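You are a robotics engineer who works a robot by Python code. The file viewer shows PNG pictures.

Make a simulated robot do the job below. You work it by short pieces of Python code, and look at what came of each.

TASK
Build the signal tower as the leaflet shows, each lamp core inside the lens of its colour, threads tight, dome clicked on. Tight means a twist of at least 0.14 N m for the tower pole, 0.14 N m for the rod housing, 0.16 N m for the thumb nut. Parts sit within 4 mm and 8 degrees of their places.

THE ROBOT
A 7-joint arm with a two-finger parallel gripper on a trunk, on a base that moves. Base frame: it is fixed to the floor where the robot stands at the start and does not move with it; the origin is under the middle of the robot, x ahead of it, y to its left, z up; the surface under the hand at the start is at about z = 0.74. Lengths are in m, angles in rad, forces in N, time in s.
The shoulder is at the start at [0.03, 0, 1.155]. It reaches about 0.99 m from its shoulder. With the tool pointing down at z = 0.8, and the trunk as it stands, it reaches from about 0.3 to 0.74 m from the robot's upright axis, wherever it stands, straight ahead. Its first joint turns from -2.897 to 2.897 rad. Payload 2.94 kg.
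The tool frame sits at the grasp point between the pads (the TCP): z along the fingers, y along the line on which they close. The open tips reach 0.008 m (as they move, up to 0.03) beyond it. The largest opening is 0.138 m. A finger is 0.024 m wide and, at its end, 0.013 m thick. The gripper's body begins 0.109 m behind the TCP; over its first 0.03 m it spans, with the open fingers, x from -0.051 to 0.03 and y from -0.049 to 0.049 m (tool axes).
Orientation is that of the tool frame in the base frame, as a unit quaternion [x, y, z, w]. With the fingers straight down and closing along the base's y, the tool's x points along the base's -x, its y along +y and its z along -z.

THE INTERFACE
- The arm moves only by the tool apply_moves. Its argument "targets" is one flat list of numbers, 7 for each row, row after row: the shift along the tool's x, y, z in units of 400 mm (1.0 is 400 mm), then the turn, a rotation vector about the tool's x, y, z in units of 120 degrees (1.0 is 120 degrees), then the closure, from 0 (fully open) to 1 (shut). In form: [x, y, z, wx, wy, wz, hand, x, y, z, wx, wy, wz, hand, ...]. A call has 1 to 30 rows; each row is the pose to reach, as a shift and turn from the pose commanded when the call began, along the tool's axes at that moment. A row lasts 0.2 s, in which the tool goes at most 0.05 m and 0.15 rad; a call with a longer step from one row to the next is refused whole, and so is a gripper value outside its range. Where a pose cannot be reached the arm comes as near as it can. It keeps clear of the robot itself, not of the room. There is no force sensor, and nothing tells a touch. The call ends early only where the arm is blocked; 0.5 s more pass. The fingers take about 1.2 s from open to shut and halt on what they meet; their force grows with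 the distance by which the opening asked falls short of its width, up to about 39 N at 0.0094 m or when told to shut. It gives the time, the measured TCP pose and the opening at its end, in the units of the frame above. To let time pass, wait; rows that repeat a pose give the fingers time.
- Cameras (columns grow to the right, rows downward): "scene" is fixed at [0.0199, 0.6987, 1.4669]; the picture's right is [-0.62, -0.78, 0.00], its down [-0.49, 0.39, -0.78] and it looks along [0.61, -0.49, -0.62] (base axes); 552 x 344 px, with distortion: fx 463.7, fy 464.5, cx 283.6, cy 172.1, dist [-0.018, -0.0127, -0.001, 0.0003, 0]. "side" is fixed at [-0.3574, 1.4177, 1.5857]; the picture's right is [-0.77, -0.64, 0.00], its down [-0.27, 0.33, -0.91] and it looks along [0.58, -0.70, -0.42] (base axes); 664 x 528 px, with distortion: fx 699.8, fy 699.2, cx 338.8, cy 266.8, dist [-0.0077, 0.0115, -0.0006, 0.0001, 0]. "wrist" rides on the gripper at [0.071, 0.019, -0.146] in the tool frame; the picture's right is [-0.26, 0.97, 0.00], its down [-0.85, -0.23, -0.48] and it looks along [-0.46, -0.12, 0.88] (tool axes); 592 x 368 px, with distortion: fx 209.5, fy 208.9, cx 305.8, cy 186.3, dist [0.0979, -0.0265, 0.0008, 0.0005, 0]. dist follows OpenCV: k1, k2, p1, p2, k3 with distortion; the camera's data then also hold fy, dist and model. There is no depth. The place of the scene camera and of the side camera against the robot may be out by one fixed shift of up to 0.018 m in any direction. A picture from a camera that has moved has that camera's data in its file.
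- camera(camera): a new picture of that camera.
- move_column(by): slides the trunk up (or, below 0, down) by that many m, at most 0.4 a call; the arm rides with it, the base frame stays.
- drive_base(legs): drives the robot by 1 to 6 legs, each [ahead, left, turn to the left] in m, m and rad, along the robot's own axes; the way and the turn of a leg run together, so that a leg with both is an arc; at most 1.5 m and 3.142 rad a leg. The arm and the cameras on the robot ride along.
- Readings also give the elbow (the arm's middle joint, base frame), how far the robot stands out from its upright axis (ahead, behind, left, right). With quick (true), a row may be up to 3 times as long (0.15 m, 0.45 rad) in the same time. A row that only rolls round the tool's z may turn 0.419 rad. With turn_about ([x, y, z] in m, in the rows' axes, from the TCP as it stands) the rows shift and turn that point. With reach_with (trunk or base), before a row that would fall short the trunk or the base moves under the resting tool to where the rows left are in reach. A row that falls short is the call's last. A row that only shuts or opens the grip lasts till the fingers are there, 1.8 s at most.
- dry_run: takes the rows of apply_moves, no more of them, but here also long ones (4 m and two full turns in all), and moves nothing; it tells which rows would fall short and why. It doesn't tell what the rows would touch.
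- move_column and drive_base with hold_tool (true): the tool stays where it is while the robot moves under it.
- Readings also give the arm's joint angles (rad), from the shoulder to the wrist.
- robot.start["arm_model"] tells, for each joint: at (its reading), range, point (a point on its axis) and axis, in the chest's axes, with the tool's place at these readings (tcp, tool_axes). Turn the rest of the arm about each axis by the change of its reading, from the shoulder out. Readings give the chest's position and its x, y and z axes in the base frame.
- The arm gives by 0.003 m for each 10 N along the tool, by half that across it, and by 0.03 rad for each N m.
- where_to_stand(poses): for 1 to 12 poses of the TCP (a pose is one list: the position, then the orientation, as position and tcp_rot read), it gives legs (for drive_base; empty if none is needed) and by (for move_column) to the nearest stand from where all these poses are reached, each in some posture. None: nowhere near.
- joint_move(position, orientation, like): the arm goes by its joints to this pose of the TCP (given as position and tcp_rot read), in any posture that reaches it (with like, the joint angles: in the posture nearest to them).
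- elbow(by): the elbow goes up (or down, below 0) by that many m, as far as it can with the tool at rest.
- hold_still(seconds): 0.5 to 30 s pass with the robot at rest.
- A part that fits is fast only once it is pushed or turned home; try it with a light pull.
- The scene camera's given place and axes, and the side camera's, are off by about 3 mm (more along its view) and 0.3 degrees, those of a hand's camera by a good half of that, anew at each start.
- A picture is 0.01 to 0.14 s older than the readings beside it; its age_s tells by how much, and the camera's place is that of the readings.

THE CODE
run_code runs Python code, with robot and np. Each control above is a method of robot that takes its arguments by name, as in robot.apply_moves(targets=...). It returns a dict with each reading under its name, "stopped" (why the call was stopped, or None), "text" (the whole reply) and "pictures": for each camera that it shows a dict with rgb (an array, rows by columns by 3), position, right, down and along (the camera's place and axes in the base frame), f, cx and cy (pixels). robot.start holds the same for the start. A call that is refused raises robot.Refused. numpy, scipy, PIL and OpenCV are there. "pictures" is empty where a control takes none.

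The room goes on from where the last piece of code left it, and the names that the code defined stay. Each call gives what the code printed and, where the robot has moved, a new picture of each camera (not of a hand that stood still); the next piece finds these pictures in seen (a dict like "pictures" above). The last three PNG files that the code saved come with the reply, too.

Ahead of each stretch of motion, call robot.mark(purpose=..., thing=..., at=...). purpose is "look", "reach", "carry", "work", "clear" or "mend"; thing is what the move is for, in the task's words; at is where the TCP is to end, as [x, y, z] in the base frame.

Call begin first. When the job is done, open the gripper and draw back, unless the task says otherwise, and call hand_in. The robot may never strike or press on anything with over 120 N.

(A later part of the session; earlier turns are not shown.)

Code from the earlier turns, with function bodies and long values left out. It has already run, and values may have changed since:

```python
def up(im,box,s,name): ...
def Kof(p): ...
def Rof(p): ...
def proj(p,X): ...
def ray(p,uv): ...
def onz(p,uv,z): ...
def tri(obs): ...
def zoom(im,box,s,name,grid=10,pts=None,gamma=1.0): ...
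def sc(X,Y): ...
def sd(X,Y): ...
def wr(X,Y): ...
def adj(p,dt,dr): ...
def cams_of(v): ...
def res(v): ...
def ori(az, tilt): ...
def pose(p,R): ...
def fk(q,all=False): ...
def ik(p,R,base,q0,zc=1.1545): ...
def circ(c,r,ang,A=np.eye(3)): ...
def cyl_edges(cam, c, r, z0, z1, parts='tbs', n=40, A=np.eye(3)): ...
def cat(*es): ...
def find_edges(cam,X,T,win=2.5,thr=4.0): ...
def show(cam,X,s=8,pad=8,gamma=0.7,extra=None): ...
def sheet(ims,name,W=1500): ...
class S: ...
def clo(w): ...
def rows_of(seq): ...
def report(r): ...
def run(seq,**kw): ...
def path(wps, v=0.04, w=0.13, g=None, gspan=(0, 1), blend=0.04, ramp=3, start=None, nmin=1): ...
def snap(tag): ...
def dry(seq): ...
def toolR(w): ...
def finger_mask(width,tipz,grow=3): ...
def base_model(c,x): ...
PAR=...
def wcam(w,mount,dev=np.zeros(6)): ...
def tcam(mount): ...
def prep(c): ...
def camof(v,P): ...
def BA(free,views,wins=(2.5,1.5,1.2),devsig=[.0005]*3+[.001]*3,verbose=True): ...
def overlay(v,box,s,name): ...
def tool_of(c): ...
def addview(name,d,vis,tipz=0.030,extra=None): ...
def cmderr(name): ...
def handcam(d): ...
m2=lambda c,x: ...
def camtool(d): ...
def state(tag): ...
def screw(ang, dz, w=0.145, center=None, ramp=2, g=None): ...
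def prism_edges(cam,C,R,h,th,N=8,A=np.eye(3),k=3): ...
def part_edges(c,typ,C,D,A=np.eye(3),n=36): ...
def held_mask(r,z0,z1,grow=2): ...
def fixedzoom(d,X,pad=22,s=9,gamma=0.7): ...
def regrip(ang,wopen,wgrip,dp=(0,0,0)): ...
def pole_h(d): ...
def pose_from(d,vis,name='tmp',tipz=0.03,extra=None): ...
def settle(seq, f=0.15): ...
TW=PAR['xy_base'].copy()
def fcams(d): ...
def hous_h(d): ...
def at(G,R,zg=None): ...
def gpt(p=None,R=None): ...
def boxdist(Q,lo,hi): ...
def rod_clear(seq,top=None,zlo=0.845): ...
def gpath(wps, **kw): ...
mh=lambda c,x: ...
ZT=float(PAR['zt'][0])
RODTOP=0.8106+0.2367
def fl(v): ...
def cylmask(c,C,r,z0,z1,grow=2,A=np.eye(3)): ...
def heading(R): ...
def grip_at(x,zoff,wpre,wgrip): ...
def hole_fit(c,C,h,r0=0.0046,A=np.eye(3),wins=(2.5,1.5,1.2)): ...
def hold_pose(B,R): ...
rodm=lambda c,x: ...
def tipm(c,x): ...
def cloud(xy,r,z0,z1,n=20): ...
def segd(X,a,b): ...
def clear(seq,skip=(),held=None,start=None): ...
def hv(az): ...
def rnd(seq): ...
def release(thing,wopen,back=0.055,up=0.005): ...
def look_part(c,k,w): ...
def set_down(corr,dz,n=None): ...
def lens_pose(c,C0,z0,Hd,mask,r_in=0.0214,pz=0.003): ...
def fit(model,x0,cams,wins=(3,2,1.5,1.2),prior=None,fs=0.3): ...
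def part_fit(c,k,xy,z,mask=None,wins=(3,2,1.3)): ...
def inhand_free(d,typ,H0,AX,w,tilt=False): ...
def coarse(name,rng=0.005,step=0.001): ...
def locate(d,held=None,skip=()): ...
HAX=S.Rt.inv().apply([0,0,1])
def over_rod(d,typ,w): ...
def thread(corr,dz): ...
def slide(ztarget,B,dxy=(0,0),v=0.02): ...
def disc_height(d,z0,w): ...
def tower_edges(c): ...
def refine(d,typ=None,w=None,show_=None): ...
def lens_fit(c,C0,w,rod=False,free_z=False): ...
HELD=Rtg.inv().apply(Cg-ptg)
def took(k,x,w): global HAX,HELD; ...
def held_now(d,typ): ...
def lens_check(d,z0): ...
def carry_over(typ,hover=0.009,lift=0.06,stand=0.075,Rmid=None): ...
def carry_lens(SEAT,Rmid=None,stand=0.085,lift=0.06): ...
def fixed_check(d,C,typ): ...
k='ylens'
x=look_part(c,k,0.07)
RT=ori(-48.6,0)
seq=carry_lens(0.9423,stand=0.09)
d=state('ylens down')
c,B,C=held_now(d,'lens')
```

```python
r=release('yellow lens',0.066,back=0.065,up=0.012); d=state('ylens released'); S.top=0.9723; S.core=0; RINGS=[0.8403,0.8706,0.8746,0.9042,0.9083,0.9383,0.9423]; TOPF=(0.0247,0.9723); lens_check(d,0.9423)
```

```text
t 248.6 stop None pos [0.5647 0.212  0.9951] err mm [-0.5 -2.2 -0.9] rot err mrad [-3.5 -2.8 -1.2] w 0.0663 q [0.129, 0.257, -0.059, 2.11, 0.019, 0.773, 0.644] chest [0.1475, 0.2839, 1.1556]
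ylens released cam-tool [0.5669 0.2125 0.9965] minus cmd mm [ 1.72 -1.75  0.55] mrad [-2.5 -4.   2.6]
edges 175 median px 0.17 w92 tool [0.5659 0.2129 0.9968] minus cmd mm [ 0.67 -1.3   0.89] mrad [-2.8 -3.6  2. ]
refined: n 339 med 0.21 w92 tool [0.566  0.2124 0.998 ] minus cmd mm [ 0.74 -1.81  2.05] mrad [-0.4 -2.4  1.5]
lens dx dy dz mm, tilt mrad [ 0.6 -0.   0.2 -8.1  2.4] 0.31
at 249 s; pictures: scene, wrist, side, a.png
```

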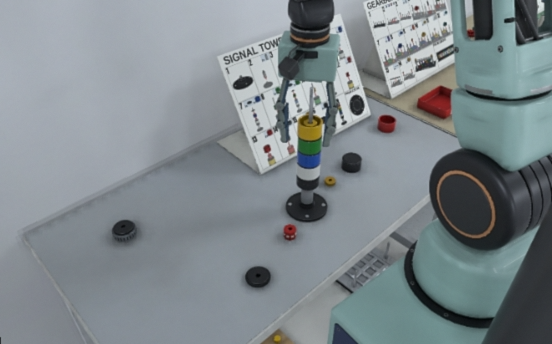

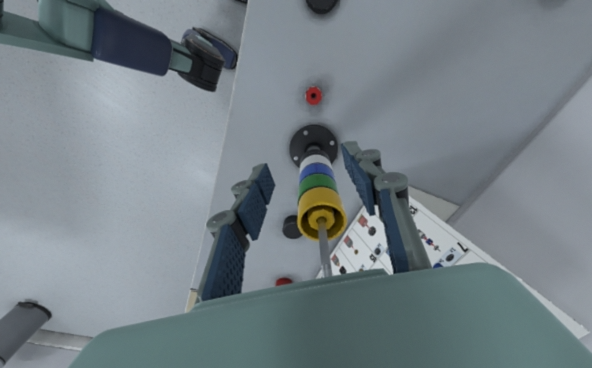

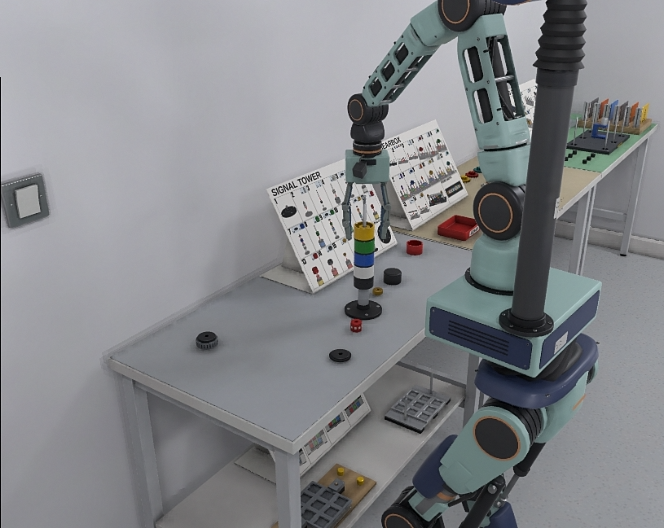

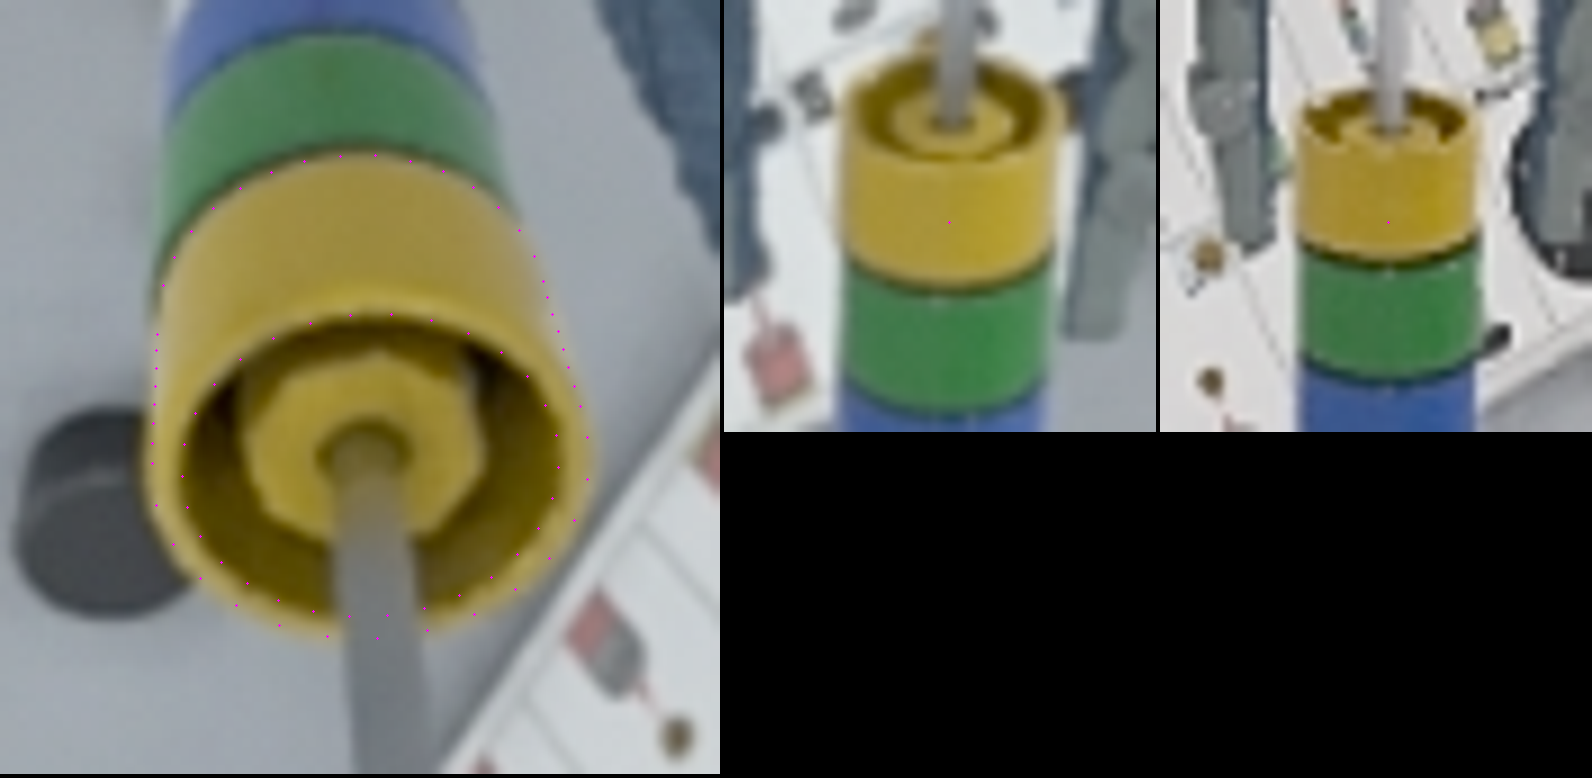

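```python
k='d2'; R=ori(-48.6,0); G=np.r_[PAR['xy_'+k]+[0.001,0.001],ZT+0.0173]
seq=settle(gpath([(np.array([0.535,0.28,0.945]),R),(G+[0,0,0.065],R),(G,R)],v=0.045,blend=0.035),0.1)
clear(seq,skip=[k]); dry(seq)
robot.mark(purpose='reach',thing='disc for the yellow lens',at=fl(seq[-1][0]))
r=run(seq); d=state(k+' straddled'); c=locate(d,skip=[k]); x=look_part(c,k,0.066)
```

```text
rows 10 clear mm: []
every row is in reach
t 251.1 stop None pos [0.511  0.3694 0.7699] err mm [-2.3 -3.8  0. ] rot err mrad [0.  0.  3.3] w 0.0663 q [-0.26, 0.775, -0.005, 2.267, 0.033, 0.101, 1.068] chest [0.1475, 0.2839, 1.1556]
d2 straddled cam-tool [0.5127 0.3718 0.7704] minus cmd mm [-0.65 -1.37  0.47] mrad [-0.3 -1.3  0.1]
edges 14 median px 0.12 w93 tool [0.5121 0.3723 0.7703] minus cmd mm [-1.18 -0.92  0.4 ] mrad [-0.1 -1.1 -0. ]
vs map mm [ 0.3 -0.7] 0.22
part - G (fwd,left,up) mm [  0.9  -0.2 -17.7]
at 251 s; pictures: scene, wrist, side, b.png
```

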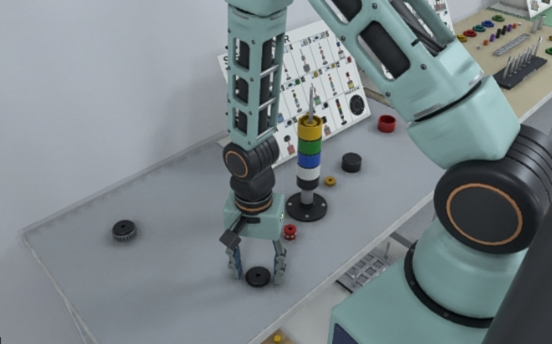

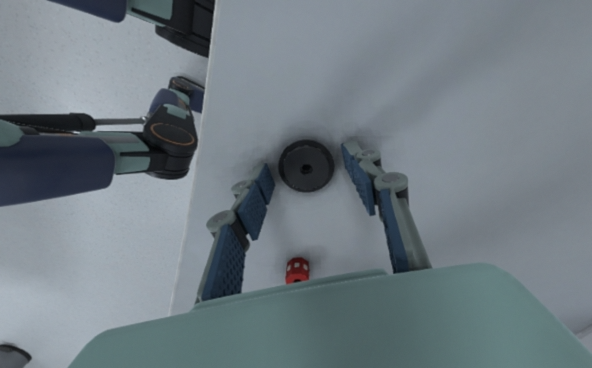

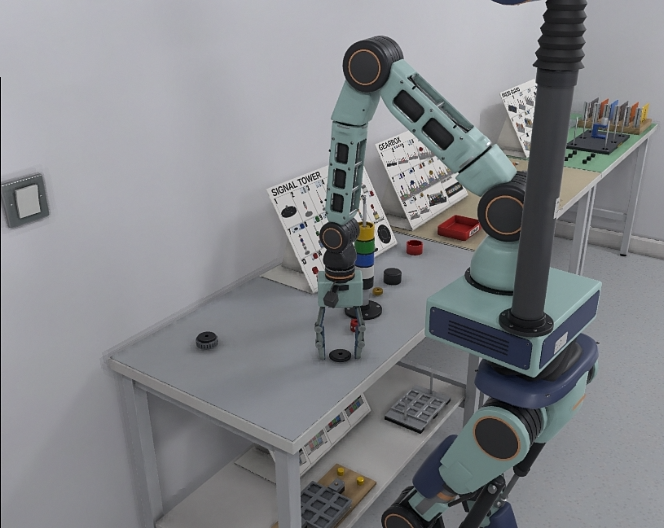

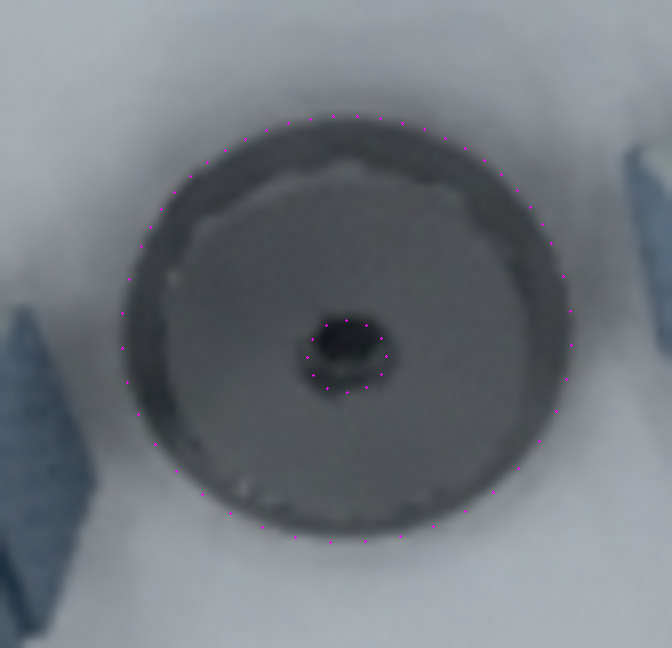

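```python
r=run([(S.p,S.R,clo(0.044))]); d=took(k,x,0.05); print(inhand_free(d,'disc',HELD,HAX,0.05,True))
RT=ori(-48.6,0); off=np.array([0.0006,0.0015,0]); seq=carry_over('disc',stand=0.085); dry(seq)
```

```text
t 251.8 stop None pos [0.5111 0.3694 0.7699] err mm [-2.2 -3.8  0. ] rot err mrad [0.  0.  3.3] w 0.05 q [-0.26, 0.775, -0.005, 2.267, 0.031, 0.101, 1.068] chest [0.1475, 0.2839, 1.1556]
d2 gripped cam-tool [0.5127 0.3718 0.7704] minus cmd mm [-0.64 -1.45  0.47] mrad [-0.2 -1.3  0.2]
edges 15 median px 0.13 w94 tool [0.5122 0.372  0.7704] minus cmd mm [-1.17 -1.17  0.48] mrad [-0.1 -1.2  0. ]
part - G (fwd,left,up) mm [  0.4  -0.  -17.8] r 0.0051 0.15
(array([  1.19,  -0.12,  -2.75, -25.7 ]), 0.08)
rows 14 clear mm: [('rod', 'held', np.float64(9.0), 14.0), ('rod', 'fing', np.float64(21.6), 14.0)]
every row is in reach
at 252 s; pictures: scene, wrist, side, b.png
```

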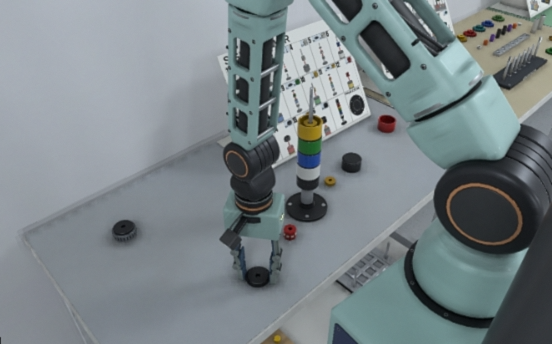

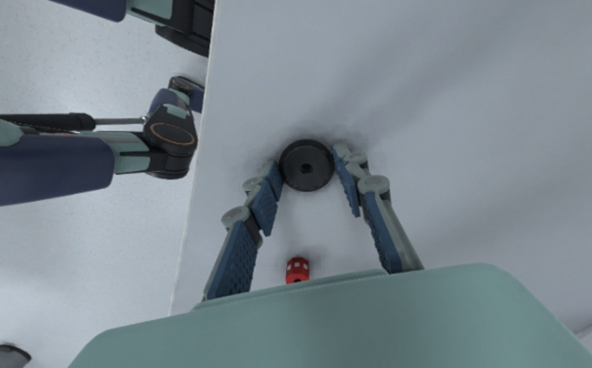

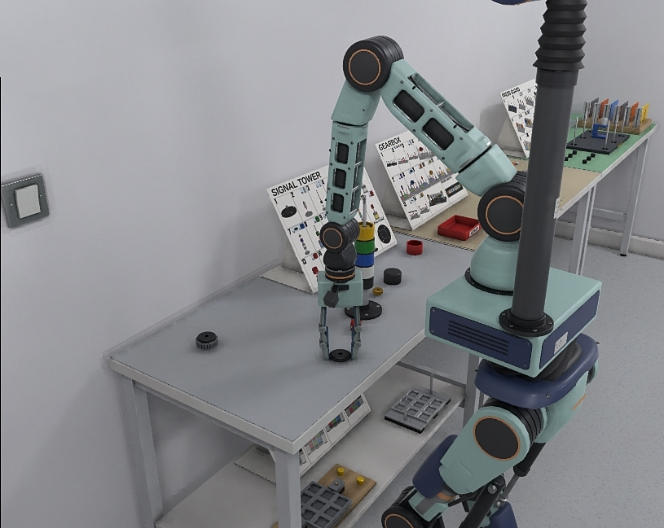

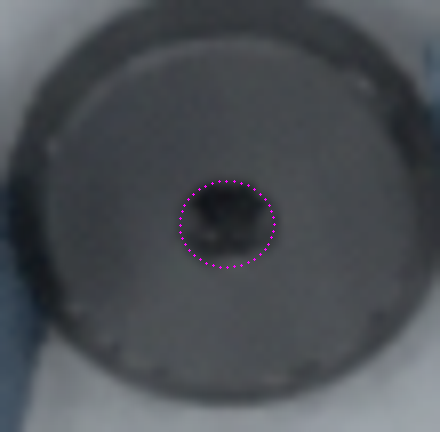

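```python
robot.mark(purpose='carry',thing='disc for the yellow lens',at=fl(hold_pose([*TW,0.9693],RT)))
r=run(seq); d=state('d2 over rod'); c,B,C=held_now(d,'disc'); print(inhand_free(d,'disc',HELD,HAX,0.05,True)); sheet(fixedzoom(d,[*TW,RODTOP+0.005],24,9),'c.png')
```

```text
t 254.9 stop None pos [0.6064 0.1638 1.0906] err mm [-0.8 -3.   1.5] rot err mrad [-1.8  0.8  1.4] w 0.05 q [0.152, 0.246, -0.138, 1.81, 0.037, 1.087, 0.541] chest [0.1475, 0.2839, 1.1551]
d2 over rod cam-tool [0.6094 0.1652 1.0911] minus cmd mm [ 2.23 -1.61  1.99] mrad [0.1 0.8 1.9]
edges 144 median px 0.09 w95 tool [0.608  0.1653 1.0918] minus cmd mm [ 0.8  -1.45  2.68] mrad [-0.1  1.8  2. ]
refined: n 264 med 0.16 w95 tool [0.6066 0.1649 1.092 ] minus cmd mm [-0.57 -1.89  2.9 ] mrad [ 1.2 -1.5  1.4]
bottom by grasp [   0.1   -0.4 1059.2] tilt mrad [-0.3 -1.3]
by picture [   0.     0.2 1059.2] 0.0045 0.09
(array([ 1.08, -0.14, -2.49, 11.01]), 0.08)
at 255 s; pictures: scene, wrist, side, b.png, c.png
```

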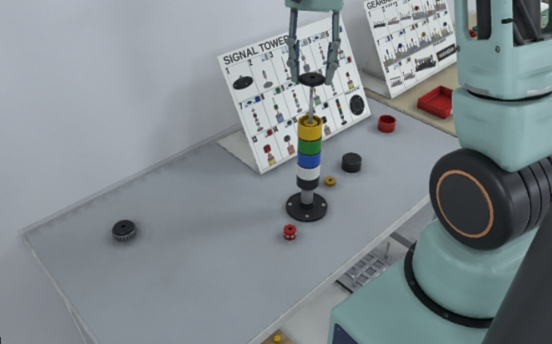

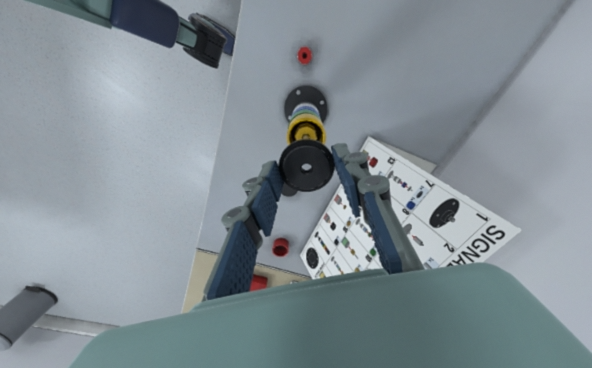

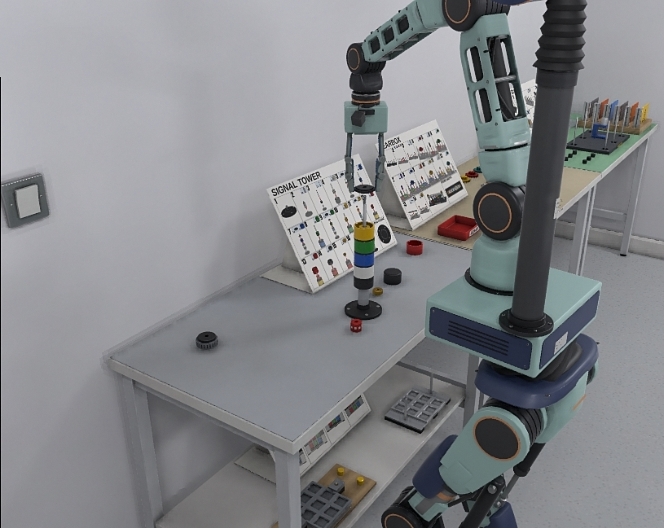

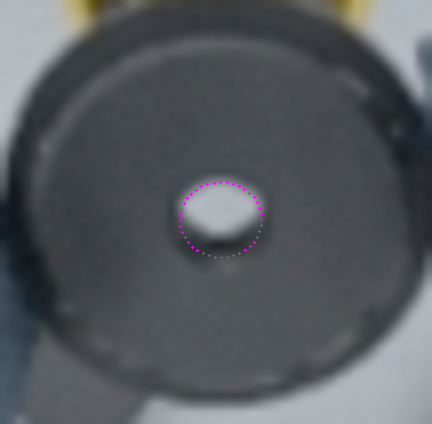

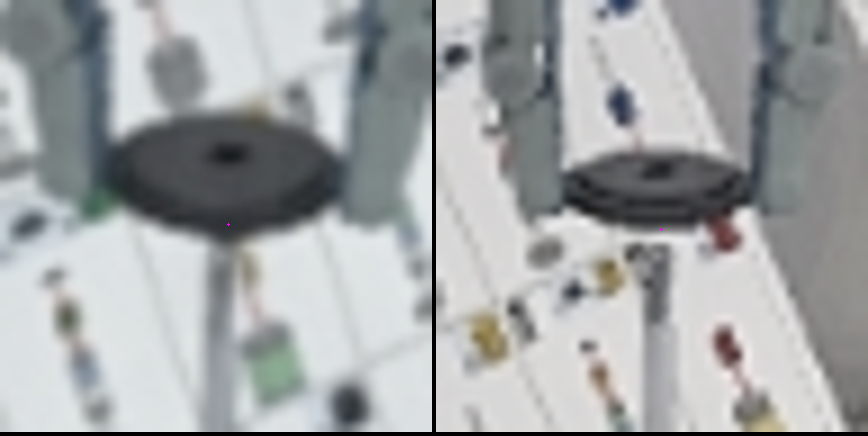

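```python
r=thread([-0.0002,0.0003],-0.017); d=state('d2 on rod'); c,B,C=held_now(d,'disc'); print(inhand_free(d,'disc',HELD,HAX,0.05,True)); sheet(fixedzoom(d,[*TW,RODTOP-0.005],24,9),'c.png')
```

```text
t 256.2 stop None pos [0.6058 0.1626 1.0734] err mm [-1.2 -4.5  1.3] rot err mrad [-1.8  0.8  1.4] w 0.05 q [0.154, 0.262, -0.136, 1.843, 0.04, 1.038, 0.539] chest [0.1475, 0.2839, 1.1551]
d2 on rod cam-tool [0.6079 0.1659 1.0732] minus cmd mm [ 0.95 -1.16  1.12] mrad [-1.6  0.2  2.2]
edges 147 median px 0.13 w96 tool [0.6066 0.1662 1.0736] minus cmd mm [-0.35 -0.83  1.47] mrad [-1.7  1.   2. ]
refined: n 269 med 0.19 w96 tool [0.6054 0.1655 1.0745] minus cmd mm [-1.55 -1.6   2.37] mrad [ 0.5 -2.   1.4]
bottom by grasp [  -1.1    0.2 1041.7] tilt mrad [-0.8 -0.5]
by picture [  -1.8   -0.6 1041.7] 0.0043 0.2
(array([ 0.88, -0.12, -2.03, 17.98]), 0.07)
at 256 s; pictures: scene, wrist, side, b.png, c.png
```

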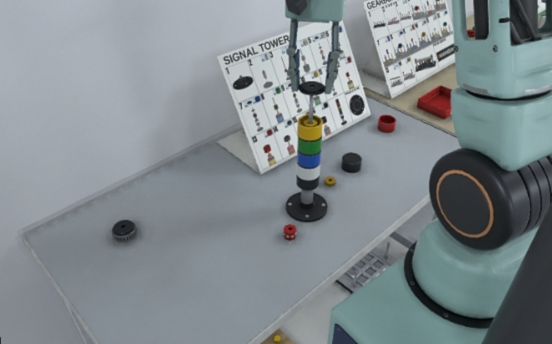

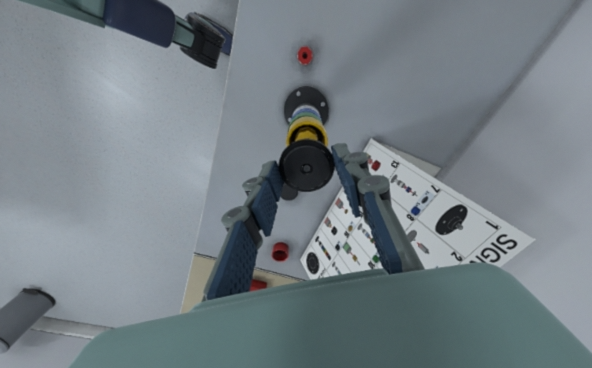

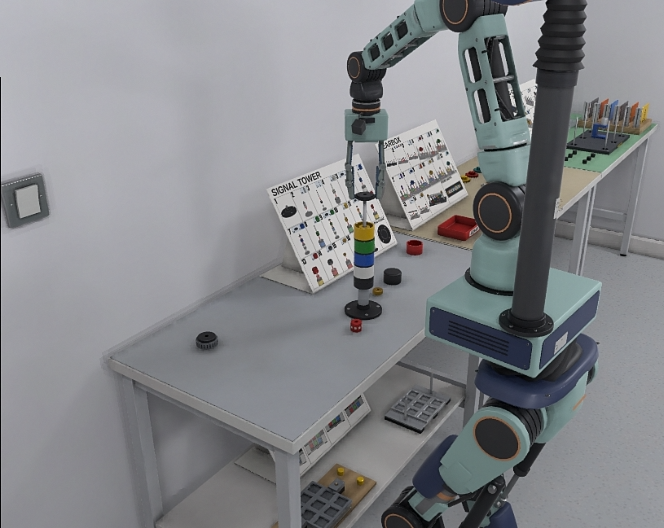

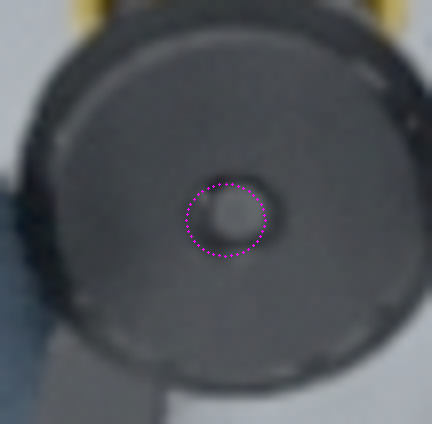

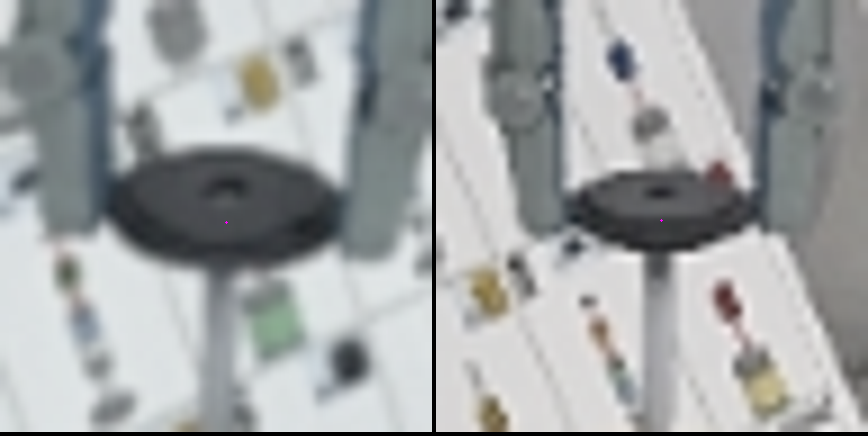

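```python
Bq=B.copy(); Bq[2]=1.0408
r=slide(0.9693+0.0008,Bq); d=state('d2 down'); c,B,C=held_now(d,'disc'); xx=disc_height(d,0.9703,0.05)
sheet([zoom(p['wrist']['rgb'],(270,130,345,205),8,None,10,None,0.55) for p in S.pics[-2:]],'c.png',1700)
```

```text
t 258.0 stop None pos [0.6052 0.1641 1.0035] err mm [-1.8 -3.   2.1] rot err mrad [-0.8 -1.8 -1.2] w 0.05 q [0.161, 0.361, -0.131, 1.93, 0.061, 0.853, 0.522] chest [0.1475, 0.2839, 1.1551]
d2 down cam-tool [0.6072 0.1661 1.0041] minus cmd mm [ 0.21 -0.95  2.69] mrad [-0.8 -0.6  1.6]
edges 146 median px 0.13 w97 tool [0.6064 0.166  1.0038] minus cmd mm [-0.59 -1.07  2.39] mrad [-0.9  0.   1.1]
refined: n 254 med 0.17 w97 tool [0.606  0.1658 1.0044] minus cmd mm [-0.93 -1.27  3.03] mrad [-0.1 -0.9  0.9]
bottom by grasp [ -0.5   0.5 971.6] tilt mrad [0.3 0. ]
by picture [ -0.8   1.3 971.6] 0.0047 0.13
edges 152 median px 0.13 w98 tool [0.6064 0.166  1.0037] minus cmd mm [-0.59 -1.07  2.35] mrad [-0.9  0.   1.1]
disc bottom, tilt [ 0.9694 -0.0372  0.0312] 0.09 [0.0002 0.0097 0.0085]
  fixed cam [0.97] 0.26
  fixed cam [0.9696] 0.11
at 258 s; pictures: scene, wrist, side, b.png, a.png, c.png
```

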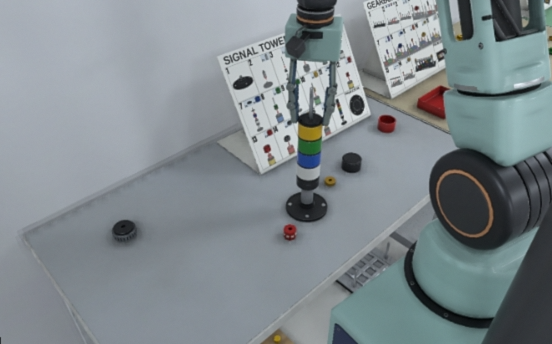

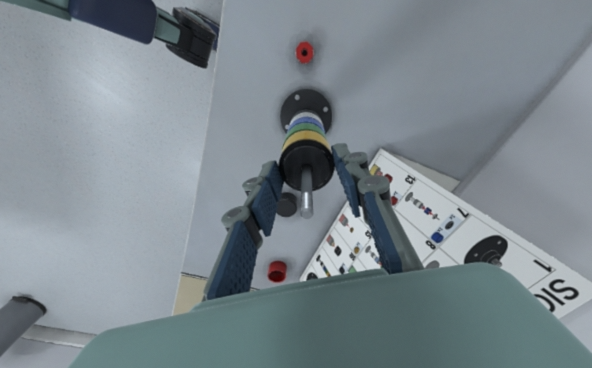

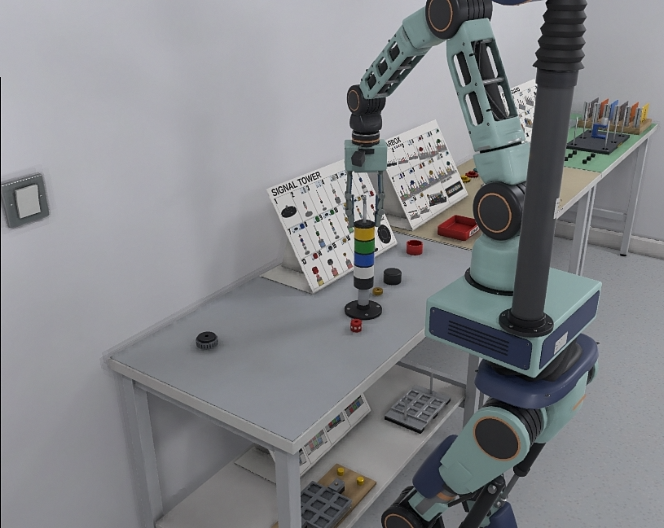

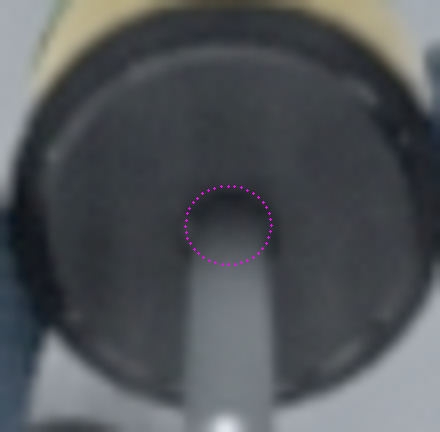

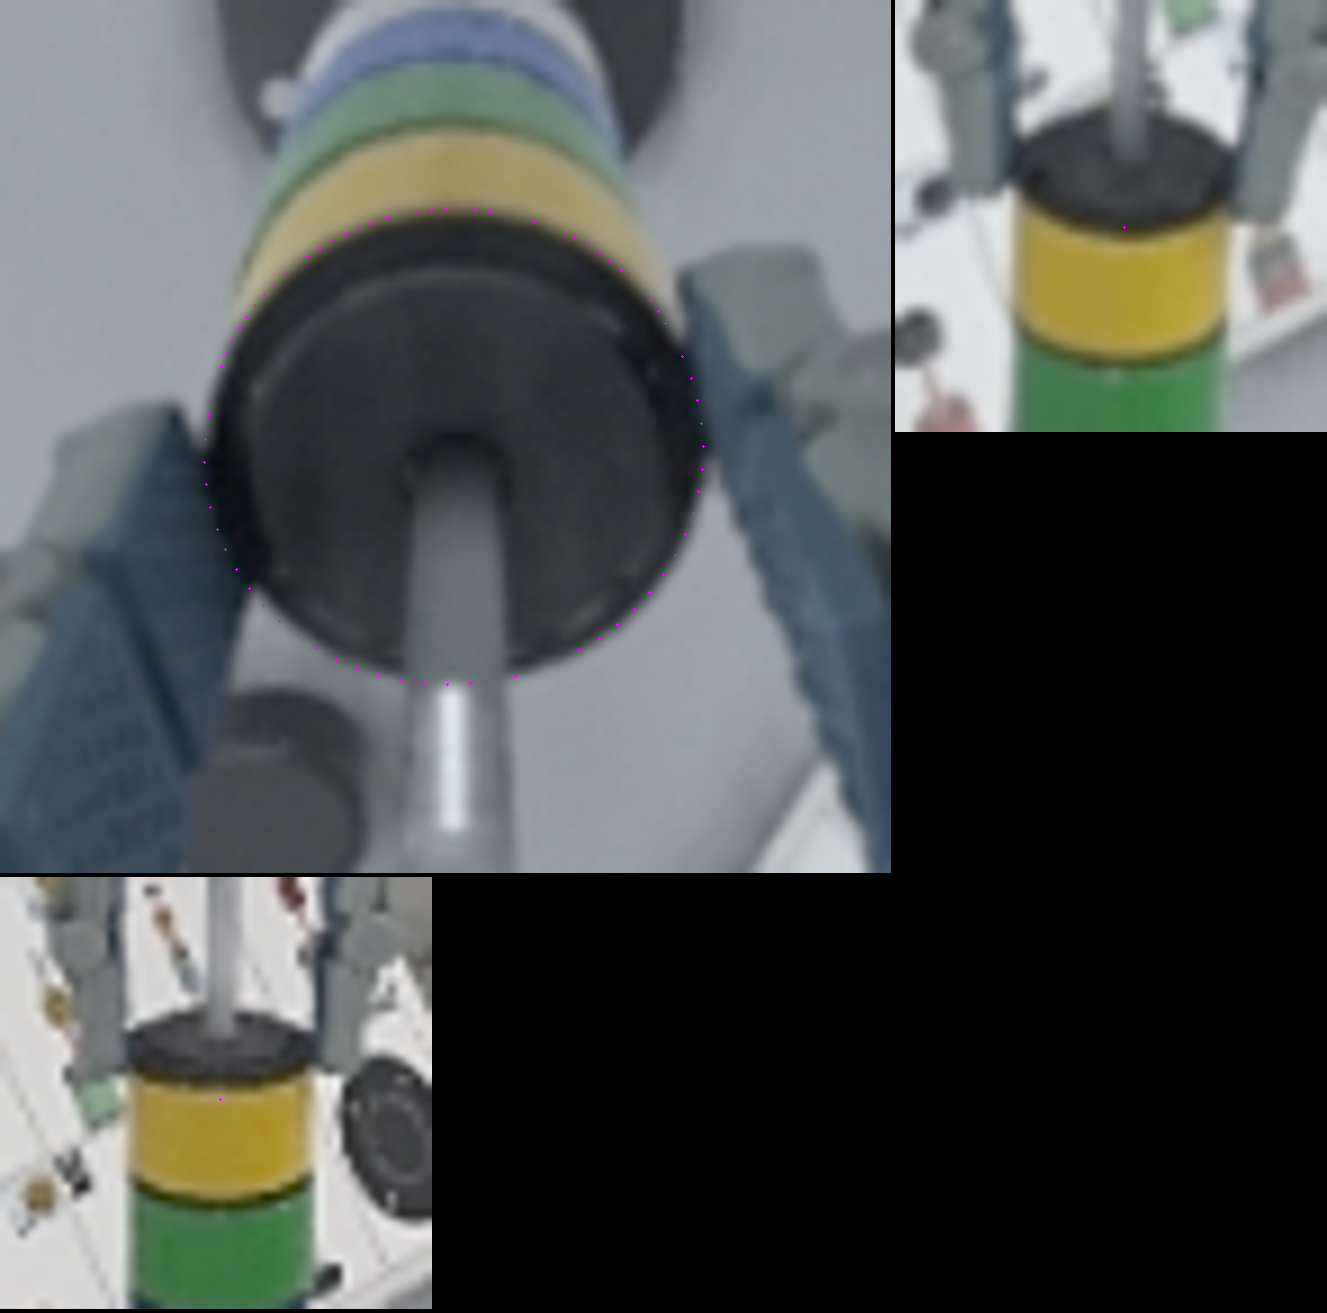

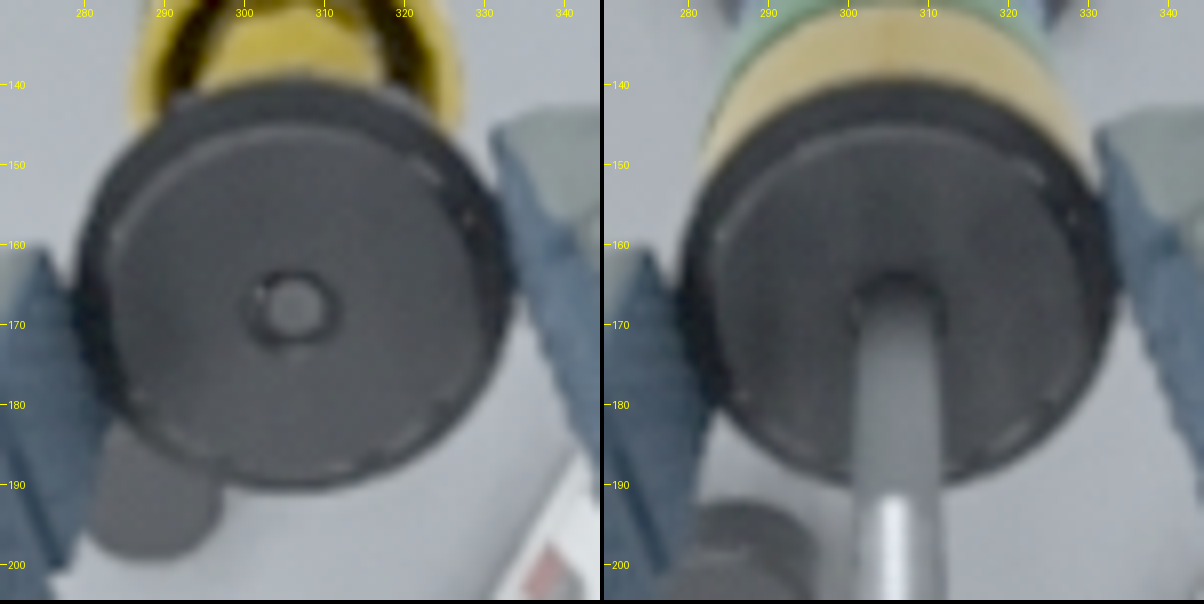

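```python
r=release('disc on the yellow lens',0.066,back=0.065,up=0.006); d=state('d2 released'); S.top=0.9787; RINGS=[0.8403,0.8706,0.8746,0.9042,0.9083,0.9383,0.9423,0.9723]; TOPF=(0.0247,0.9763); xx=disc_height(d,0.9693,0.066)
k='rcore'
for tl in (0,10,15):
    R=ori(-59.4,tl); G=np.r_[PAR['xy_'+k]+[0.001,0.001],ZT+0.0228]; f=heading(R)[0]
    seq=settle(gpath([(np.r_[G[:2]-0.018*f[:2],0.965],R),(G+[0,0,0.065]-0.006*f,R),(G,R)],v=0.04,g=clo(0.044),gspan=(0.2,0.7),blend=0.03),0.1)
    print(tl); clear(seq,skip=[k]); dry(seq)
```

```text
t 259.7 stop None pos [0.5625 0.213  1.008 ] err mm [-1.5 -2.8  0.6] rot err mrad [ 0.2 -4.5 -1.2] w 0.0658 q [0.077, 0.229, -0.115, 2.107, 0.033, 0.806, 0.632] chest [0.1476, 0.2839, 1.1551]
d2 released cam-tool [0.5641 0.2134 1.0082] minus cmd mm [ 0.12 -2.39  0.83] mrad [-1.3 -0.6  1.7]
edges 175 median px 0.15 w99 tool [0.5643 0.2136 1.0092] minus cmd mm [ 0.35 -2.19  1.85] mrad [-2.  -1.2  1.2]
disc bottom, tilt [ 0.9702 -0.0342  0.0446] 0.23 [0.0002 0.0079 0.0069]
  fixed cam [0.9694] 0.19
  fixed cam [0.9693] 0.12
0
rows 10 clear mm: [('tower', 'wrist', np.float64(16.0), 10.0), ('tower', 'body', np.float64(22.5), 10.0)]
every row is in reach
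10
rows 10 clear mm: []
every row is in reach
15
rows 11 clear mm: []
every row is in reach
at 260 s; pictures: scene, wrist, side, a.png
```

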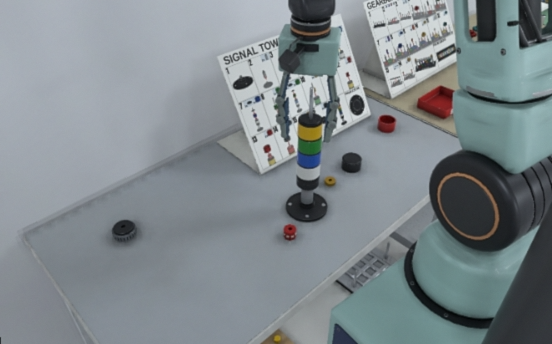

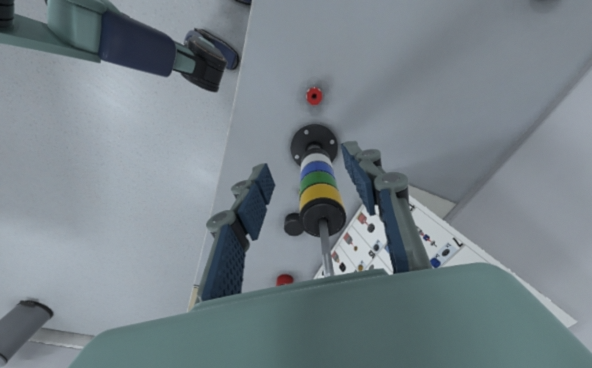

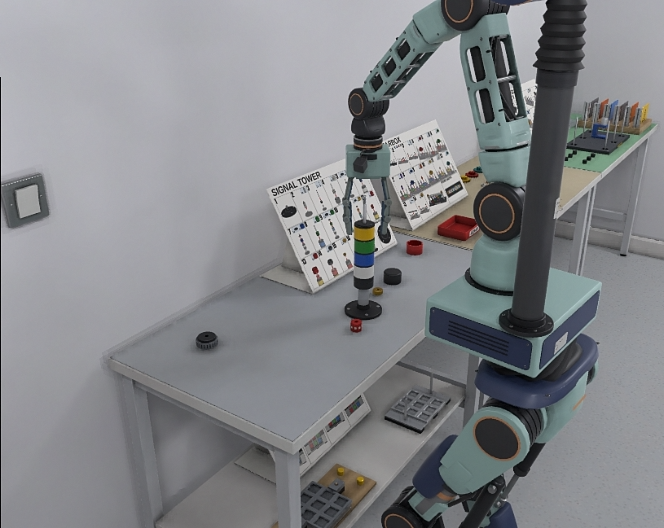

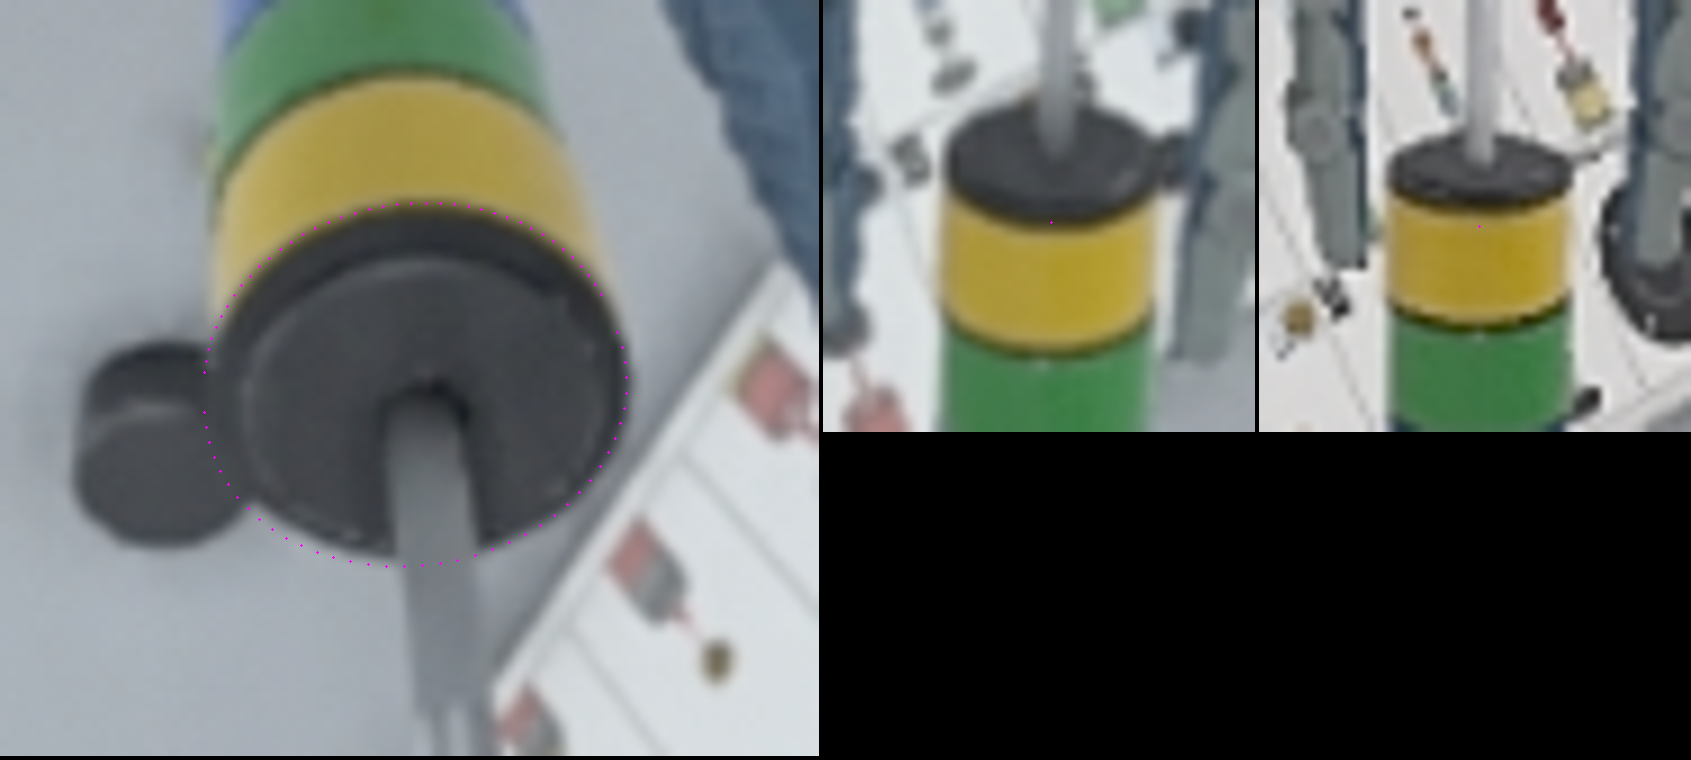

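```python
R=ori(-59.4,10); f=heading(R)[0]
seq=settle(gpath([(np.r_[G[:2]-0.012*f[:2],0.955],R),(G+[0,0,0.065]-0.004*f,R),(G,R)],v=0.04,g=clo(0.044),gspan=(0.2,0.7),blend=0.03),0.1)
clear(seq,skip=[k])
robot.mark(purpose='reach',thing='red lamp core',at=fl(seq[-1][0]))
r=run(seq); d=state(k+' straddled'); c=locate(d,skip=[k]); x=look_part(c,k,0.044)
```

```text
rows 10 clear mm: []
t 262.2 stop None pos [0.5588 0.2517 0.776 ] err mm [-1.9 -3.3  0.8] rot err mrad [-4.5  4.3  4.6] w 0.0444 q [-0.222, 0.796, -0.208, 2.227, -0.201, 0.058, 1.309] chest [0.1475, 0.2839, 1.1551]
rcore straddled cam-tool [0.5602 0.2537 0.7763] minus cmd mm [-0.46 -1.33  1.12] mrad [-3.5  4.6  4.4]
edges 48 median px 0.11 w100 tool [0.5588 0.2548 0.7753] minus cmd mm [-1.85 -0.2   0.14] mrad [-2.9  5.1  4.2]
vs map mm [0.1 0. ] 0.22
part - G (fwd,left,up) mm [  1.2   0.5 -22.9]
at 262 s; pictures: scene, wrist, side, b.png
```

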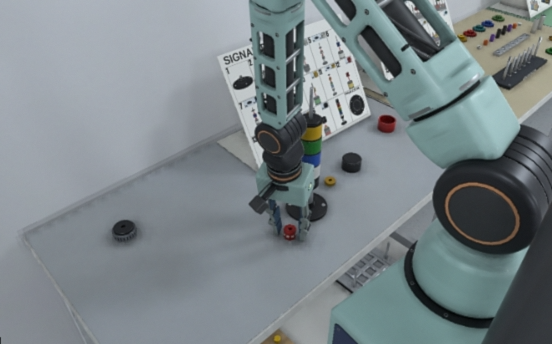

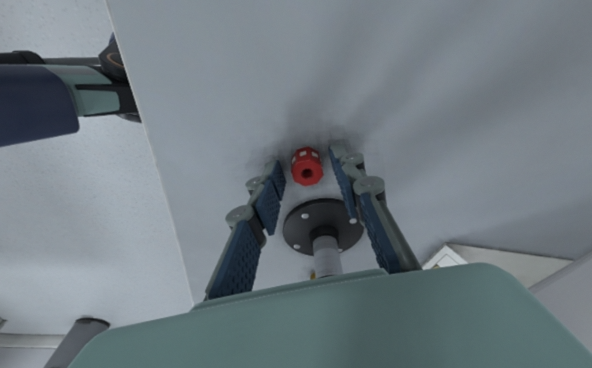

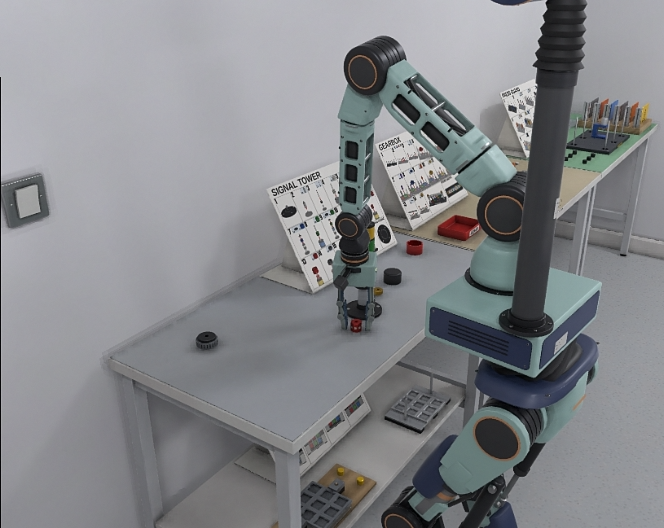

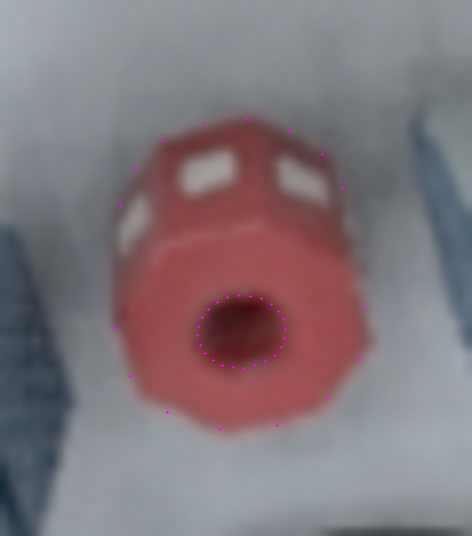

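```python
r=run([(S.p,S.R,clo(0.021))]); d=took(k,x,0.026)
RT=ori(-59.4,10); off=np.array([0.0003,0.0015,-0.001]); seq=carry_over('core',stand=0.088); dry(seq)
```

```text
t 263.0 stop None pos [0.5588 0.2517 0.7761] err mm [-1.9 -3.3  0.9] rot err mrad [-4.5  4.3  4.6] w 0.026 q [-0.223, 0.796, -0.208, 2.227, -0.201, 0.058, 1.309] chest [0.1475, 0.2839, 1.1551]
rcore gripped cam-tool [0.5601 0.2537 0.7764] minus cmd mm [-0.56 -1.33  1.22] mrad [-3.4  4.5  4.3]
edges 29 median px 0.09 w101 tool [0.5588 0.2548 0.7753] minus cmd mm [-1.85 -0.19  0.17] mrad [-3.   5.   4.3]
part - G (fwd,left,up) mm [  1.7  -0.1 -23. ] r 0.0052 0.08
rows 13 clear mm: [('rod', 'held', np.float64(8.0), 13.0), ('rod', 'fing', np.float64(17.0), 13.0)]
every row is in reach
at 263 s; pictures: scene, wrist, side, b.png
```

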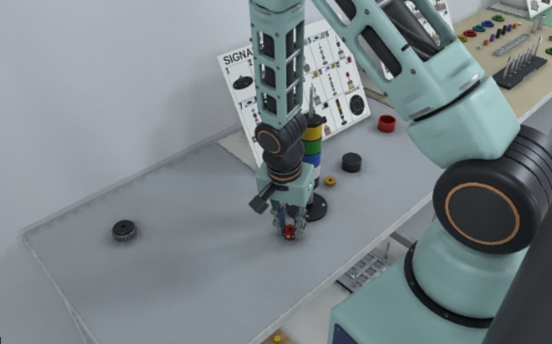

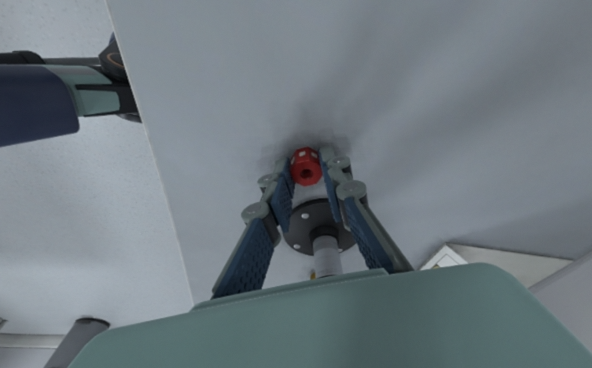

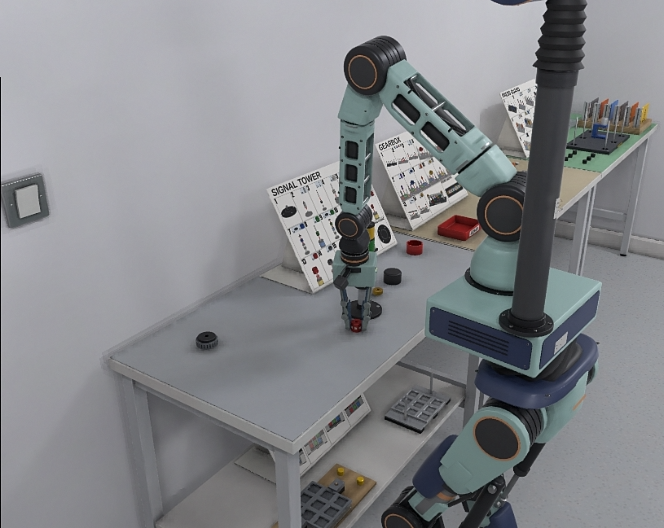

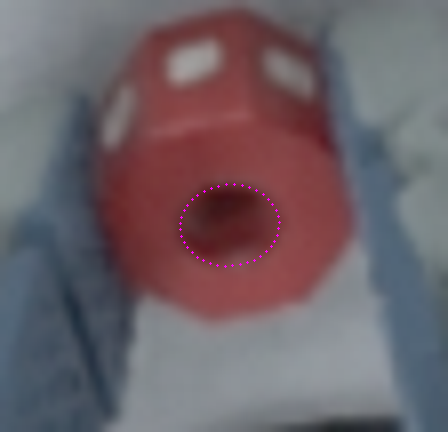

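```python
robot.mark(purpose='carry',thing='red lamp core',at=fl(hold_pose([*TW,0.9787],RT)))
r=run(seq); d=state('rcore over rod'); c,B,C,xr=over_rod(d,'core',0.026); sheet(fixedzoom(d,[*TW,RODTOP+0.005],24,9),'c.png')
```

```text
t 266.1 stop None pos [0.6038 0.1681 1.0944] err mm [-1.1 -2.   1.4] rot err mrad [-4.5  4.3  4.6] w 0.026 q [-0.024, 0.159, -0.225, 1.93, -0.12, 0.946, 0.899] chest [0.1475, 0.2839, 1.1551]
rcore over rod cam-tool [0.6054 0.1698 1.0945] minus cmd mm [ 0.51 -0.27  1.51] mrad [-2.2  5.   5. ]
edges 100 median px 0.1 w102 tool [0.6054 0.1694 1.0935] minus cmd mm [ 0.54 -0.76  0.44] mrad [-2.4  5.1  4.7]
refined: n 262 med 0.15 w102 tool [0.6049 0.1697 1.0952] minus cmd mm [-0.03 -0.45  2.13] mrad [-2.7  4.1  4.5]
bottom by grasp [   0.1    1.  1057.4] tilt mrad [-0.9 -0.3]
by picture [   0.1    1.3 1057.4] 0.0048 0.15
rod [-0.01 -0.01] 0.11 19 free in-hand (array([-0.4 ,  0.19,  0.17, -3.3 ]), 0.13)
at 266 s; pictures: scene, wrist, side, b.png, a.png, c.png
```

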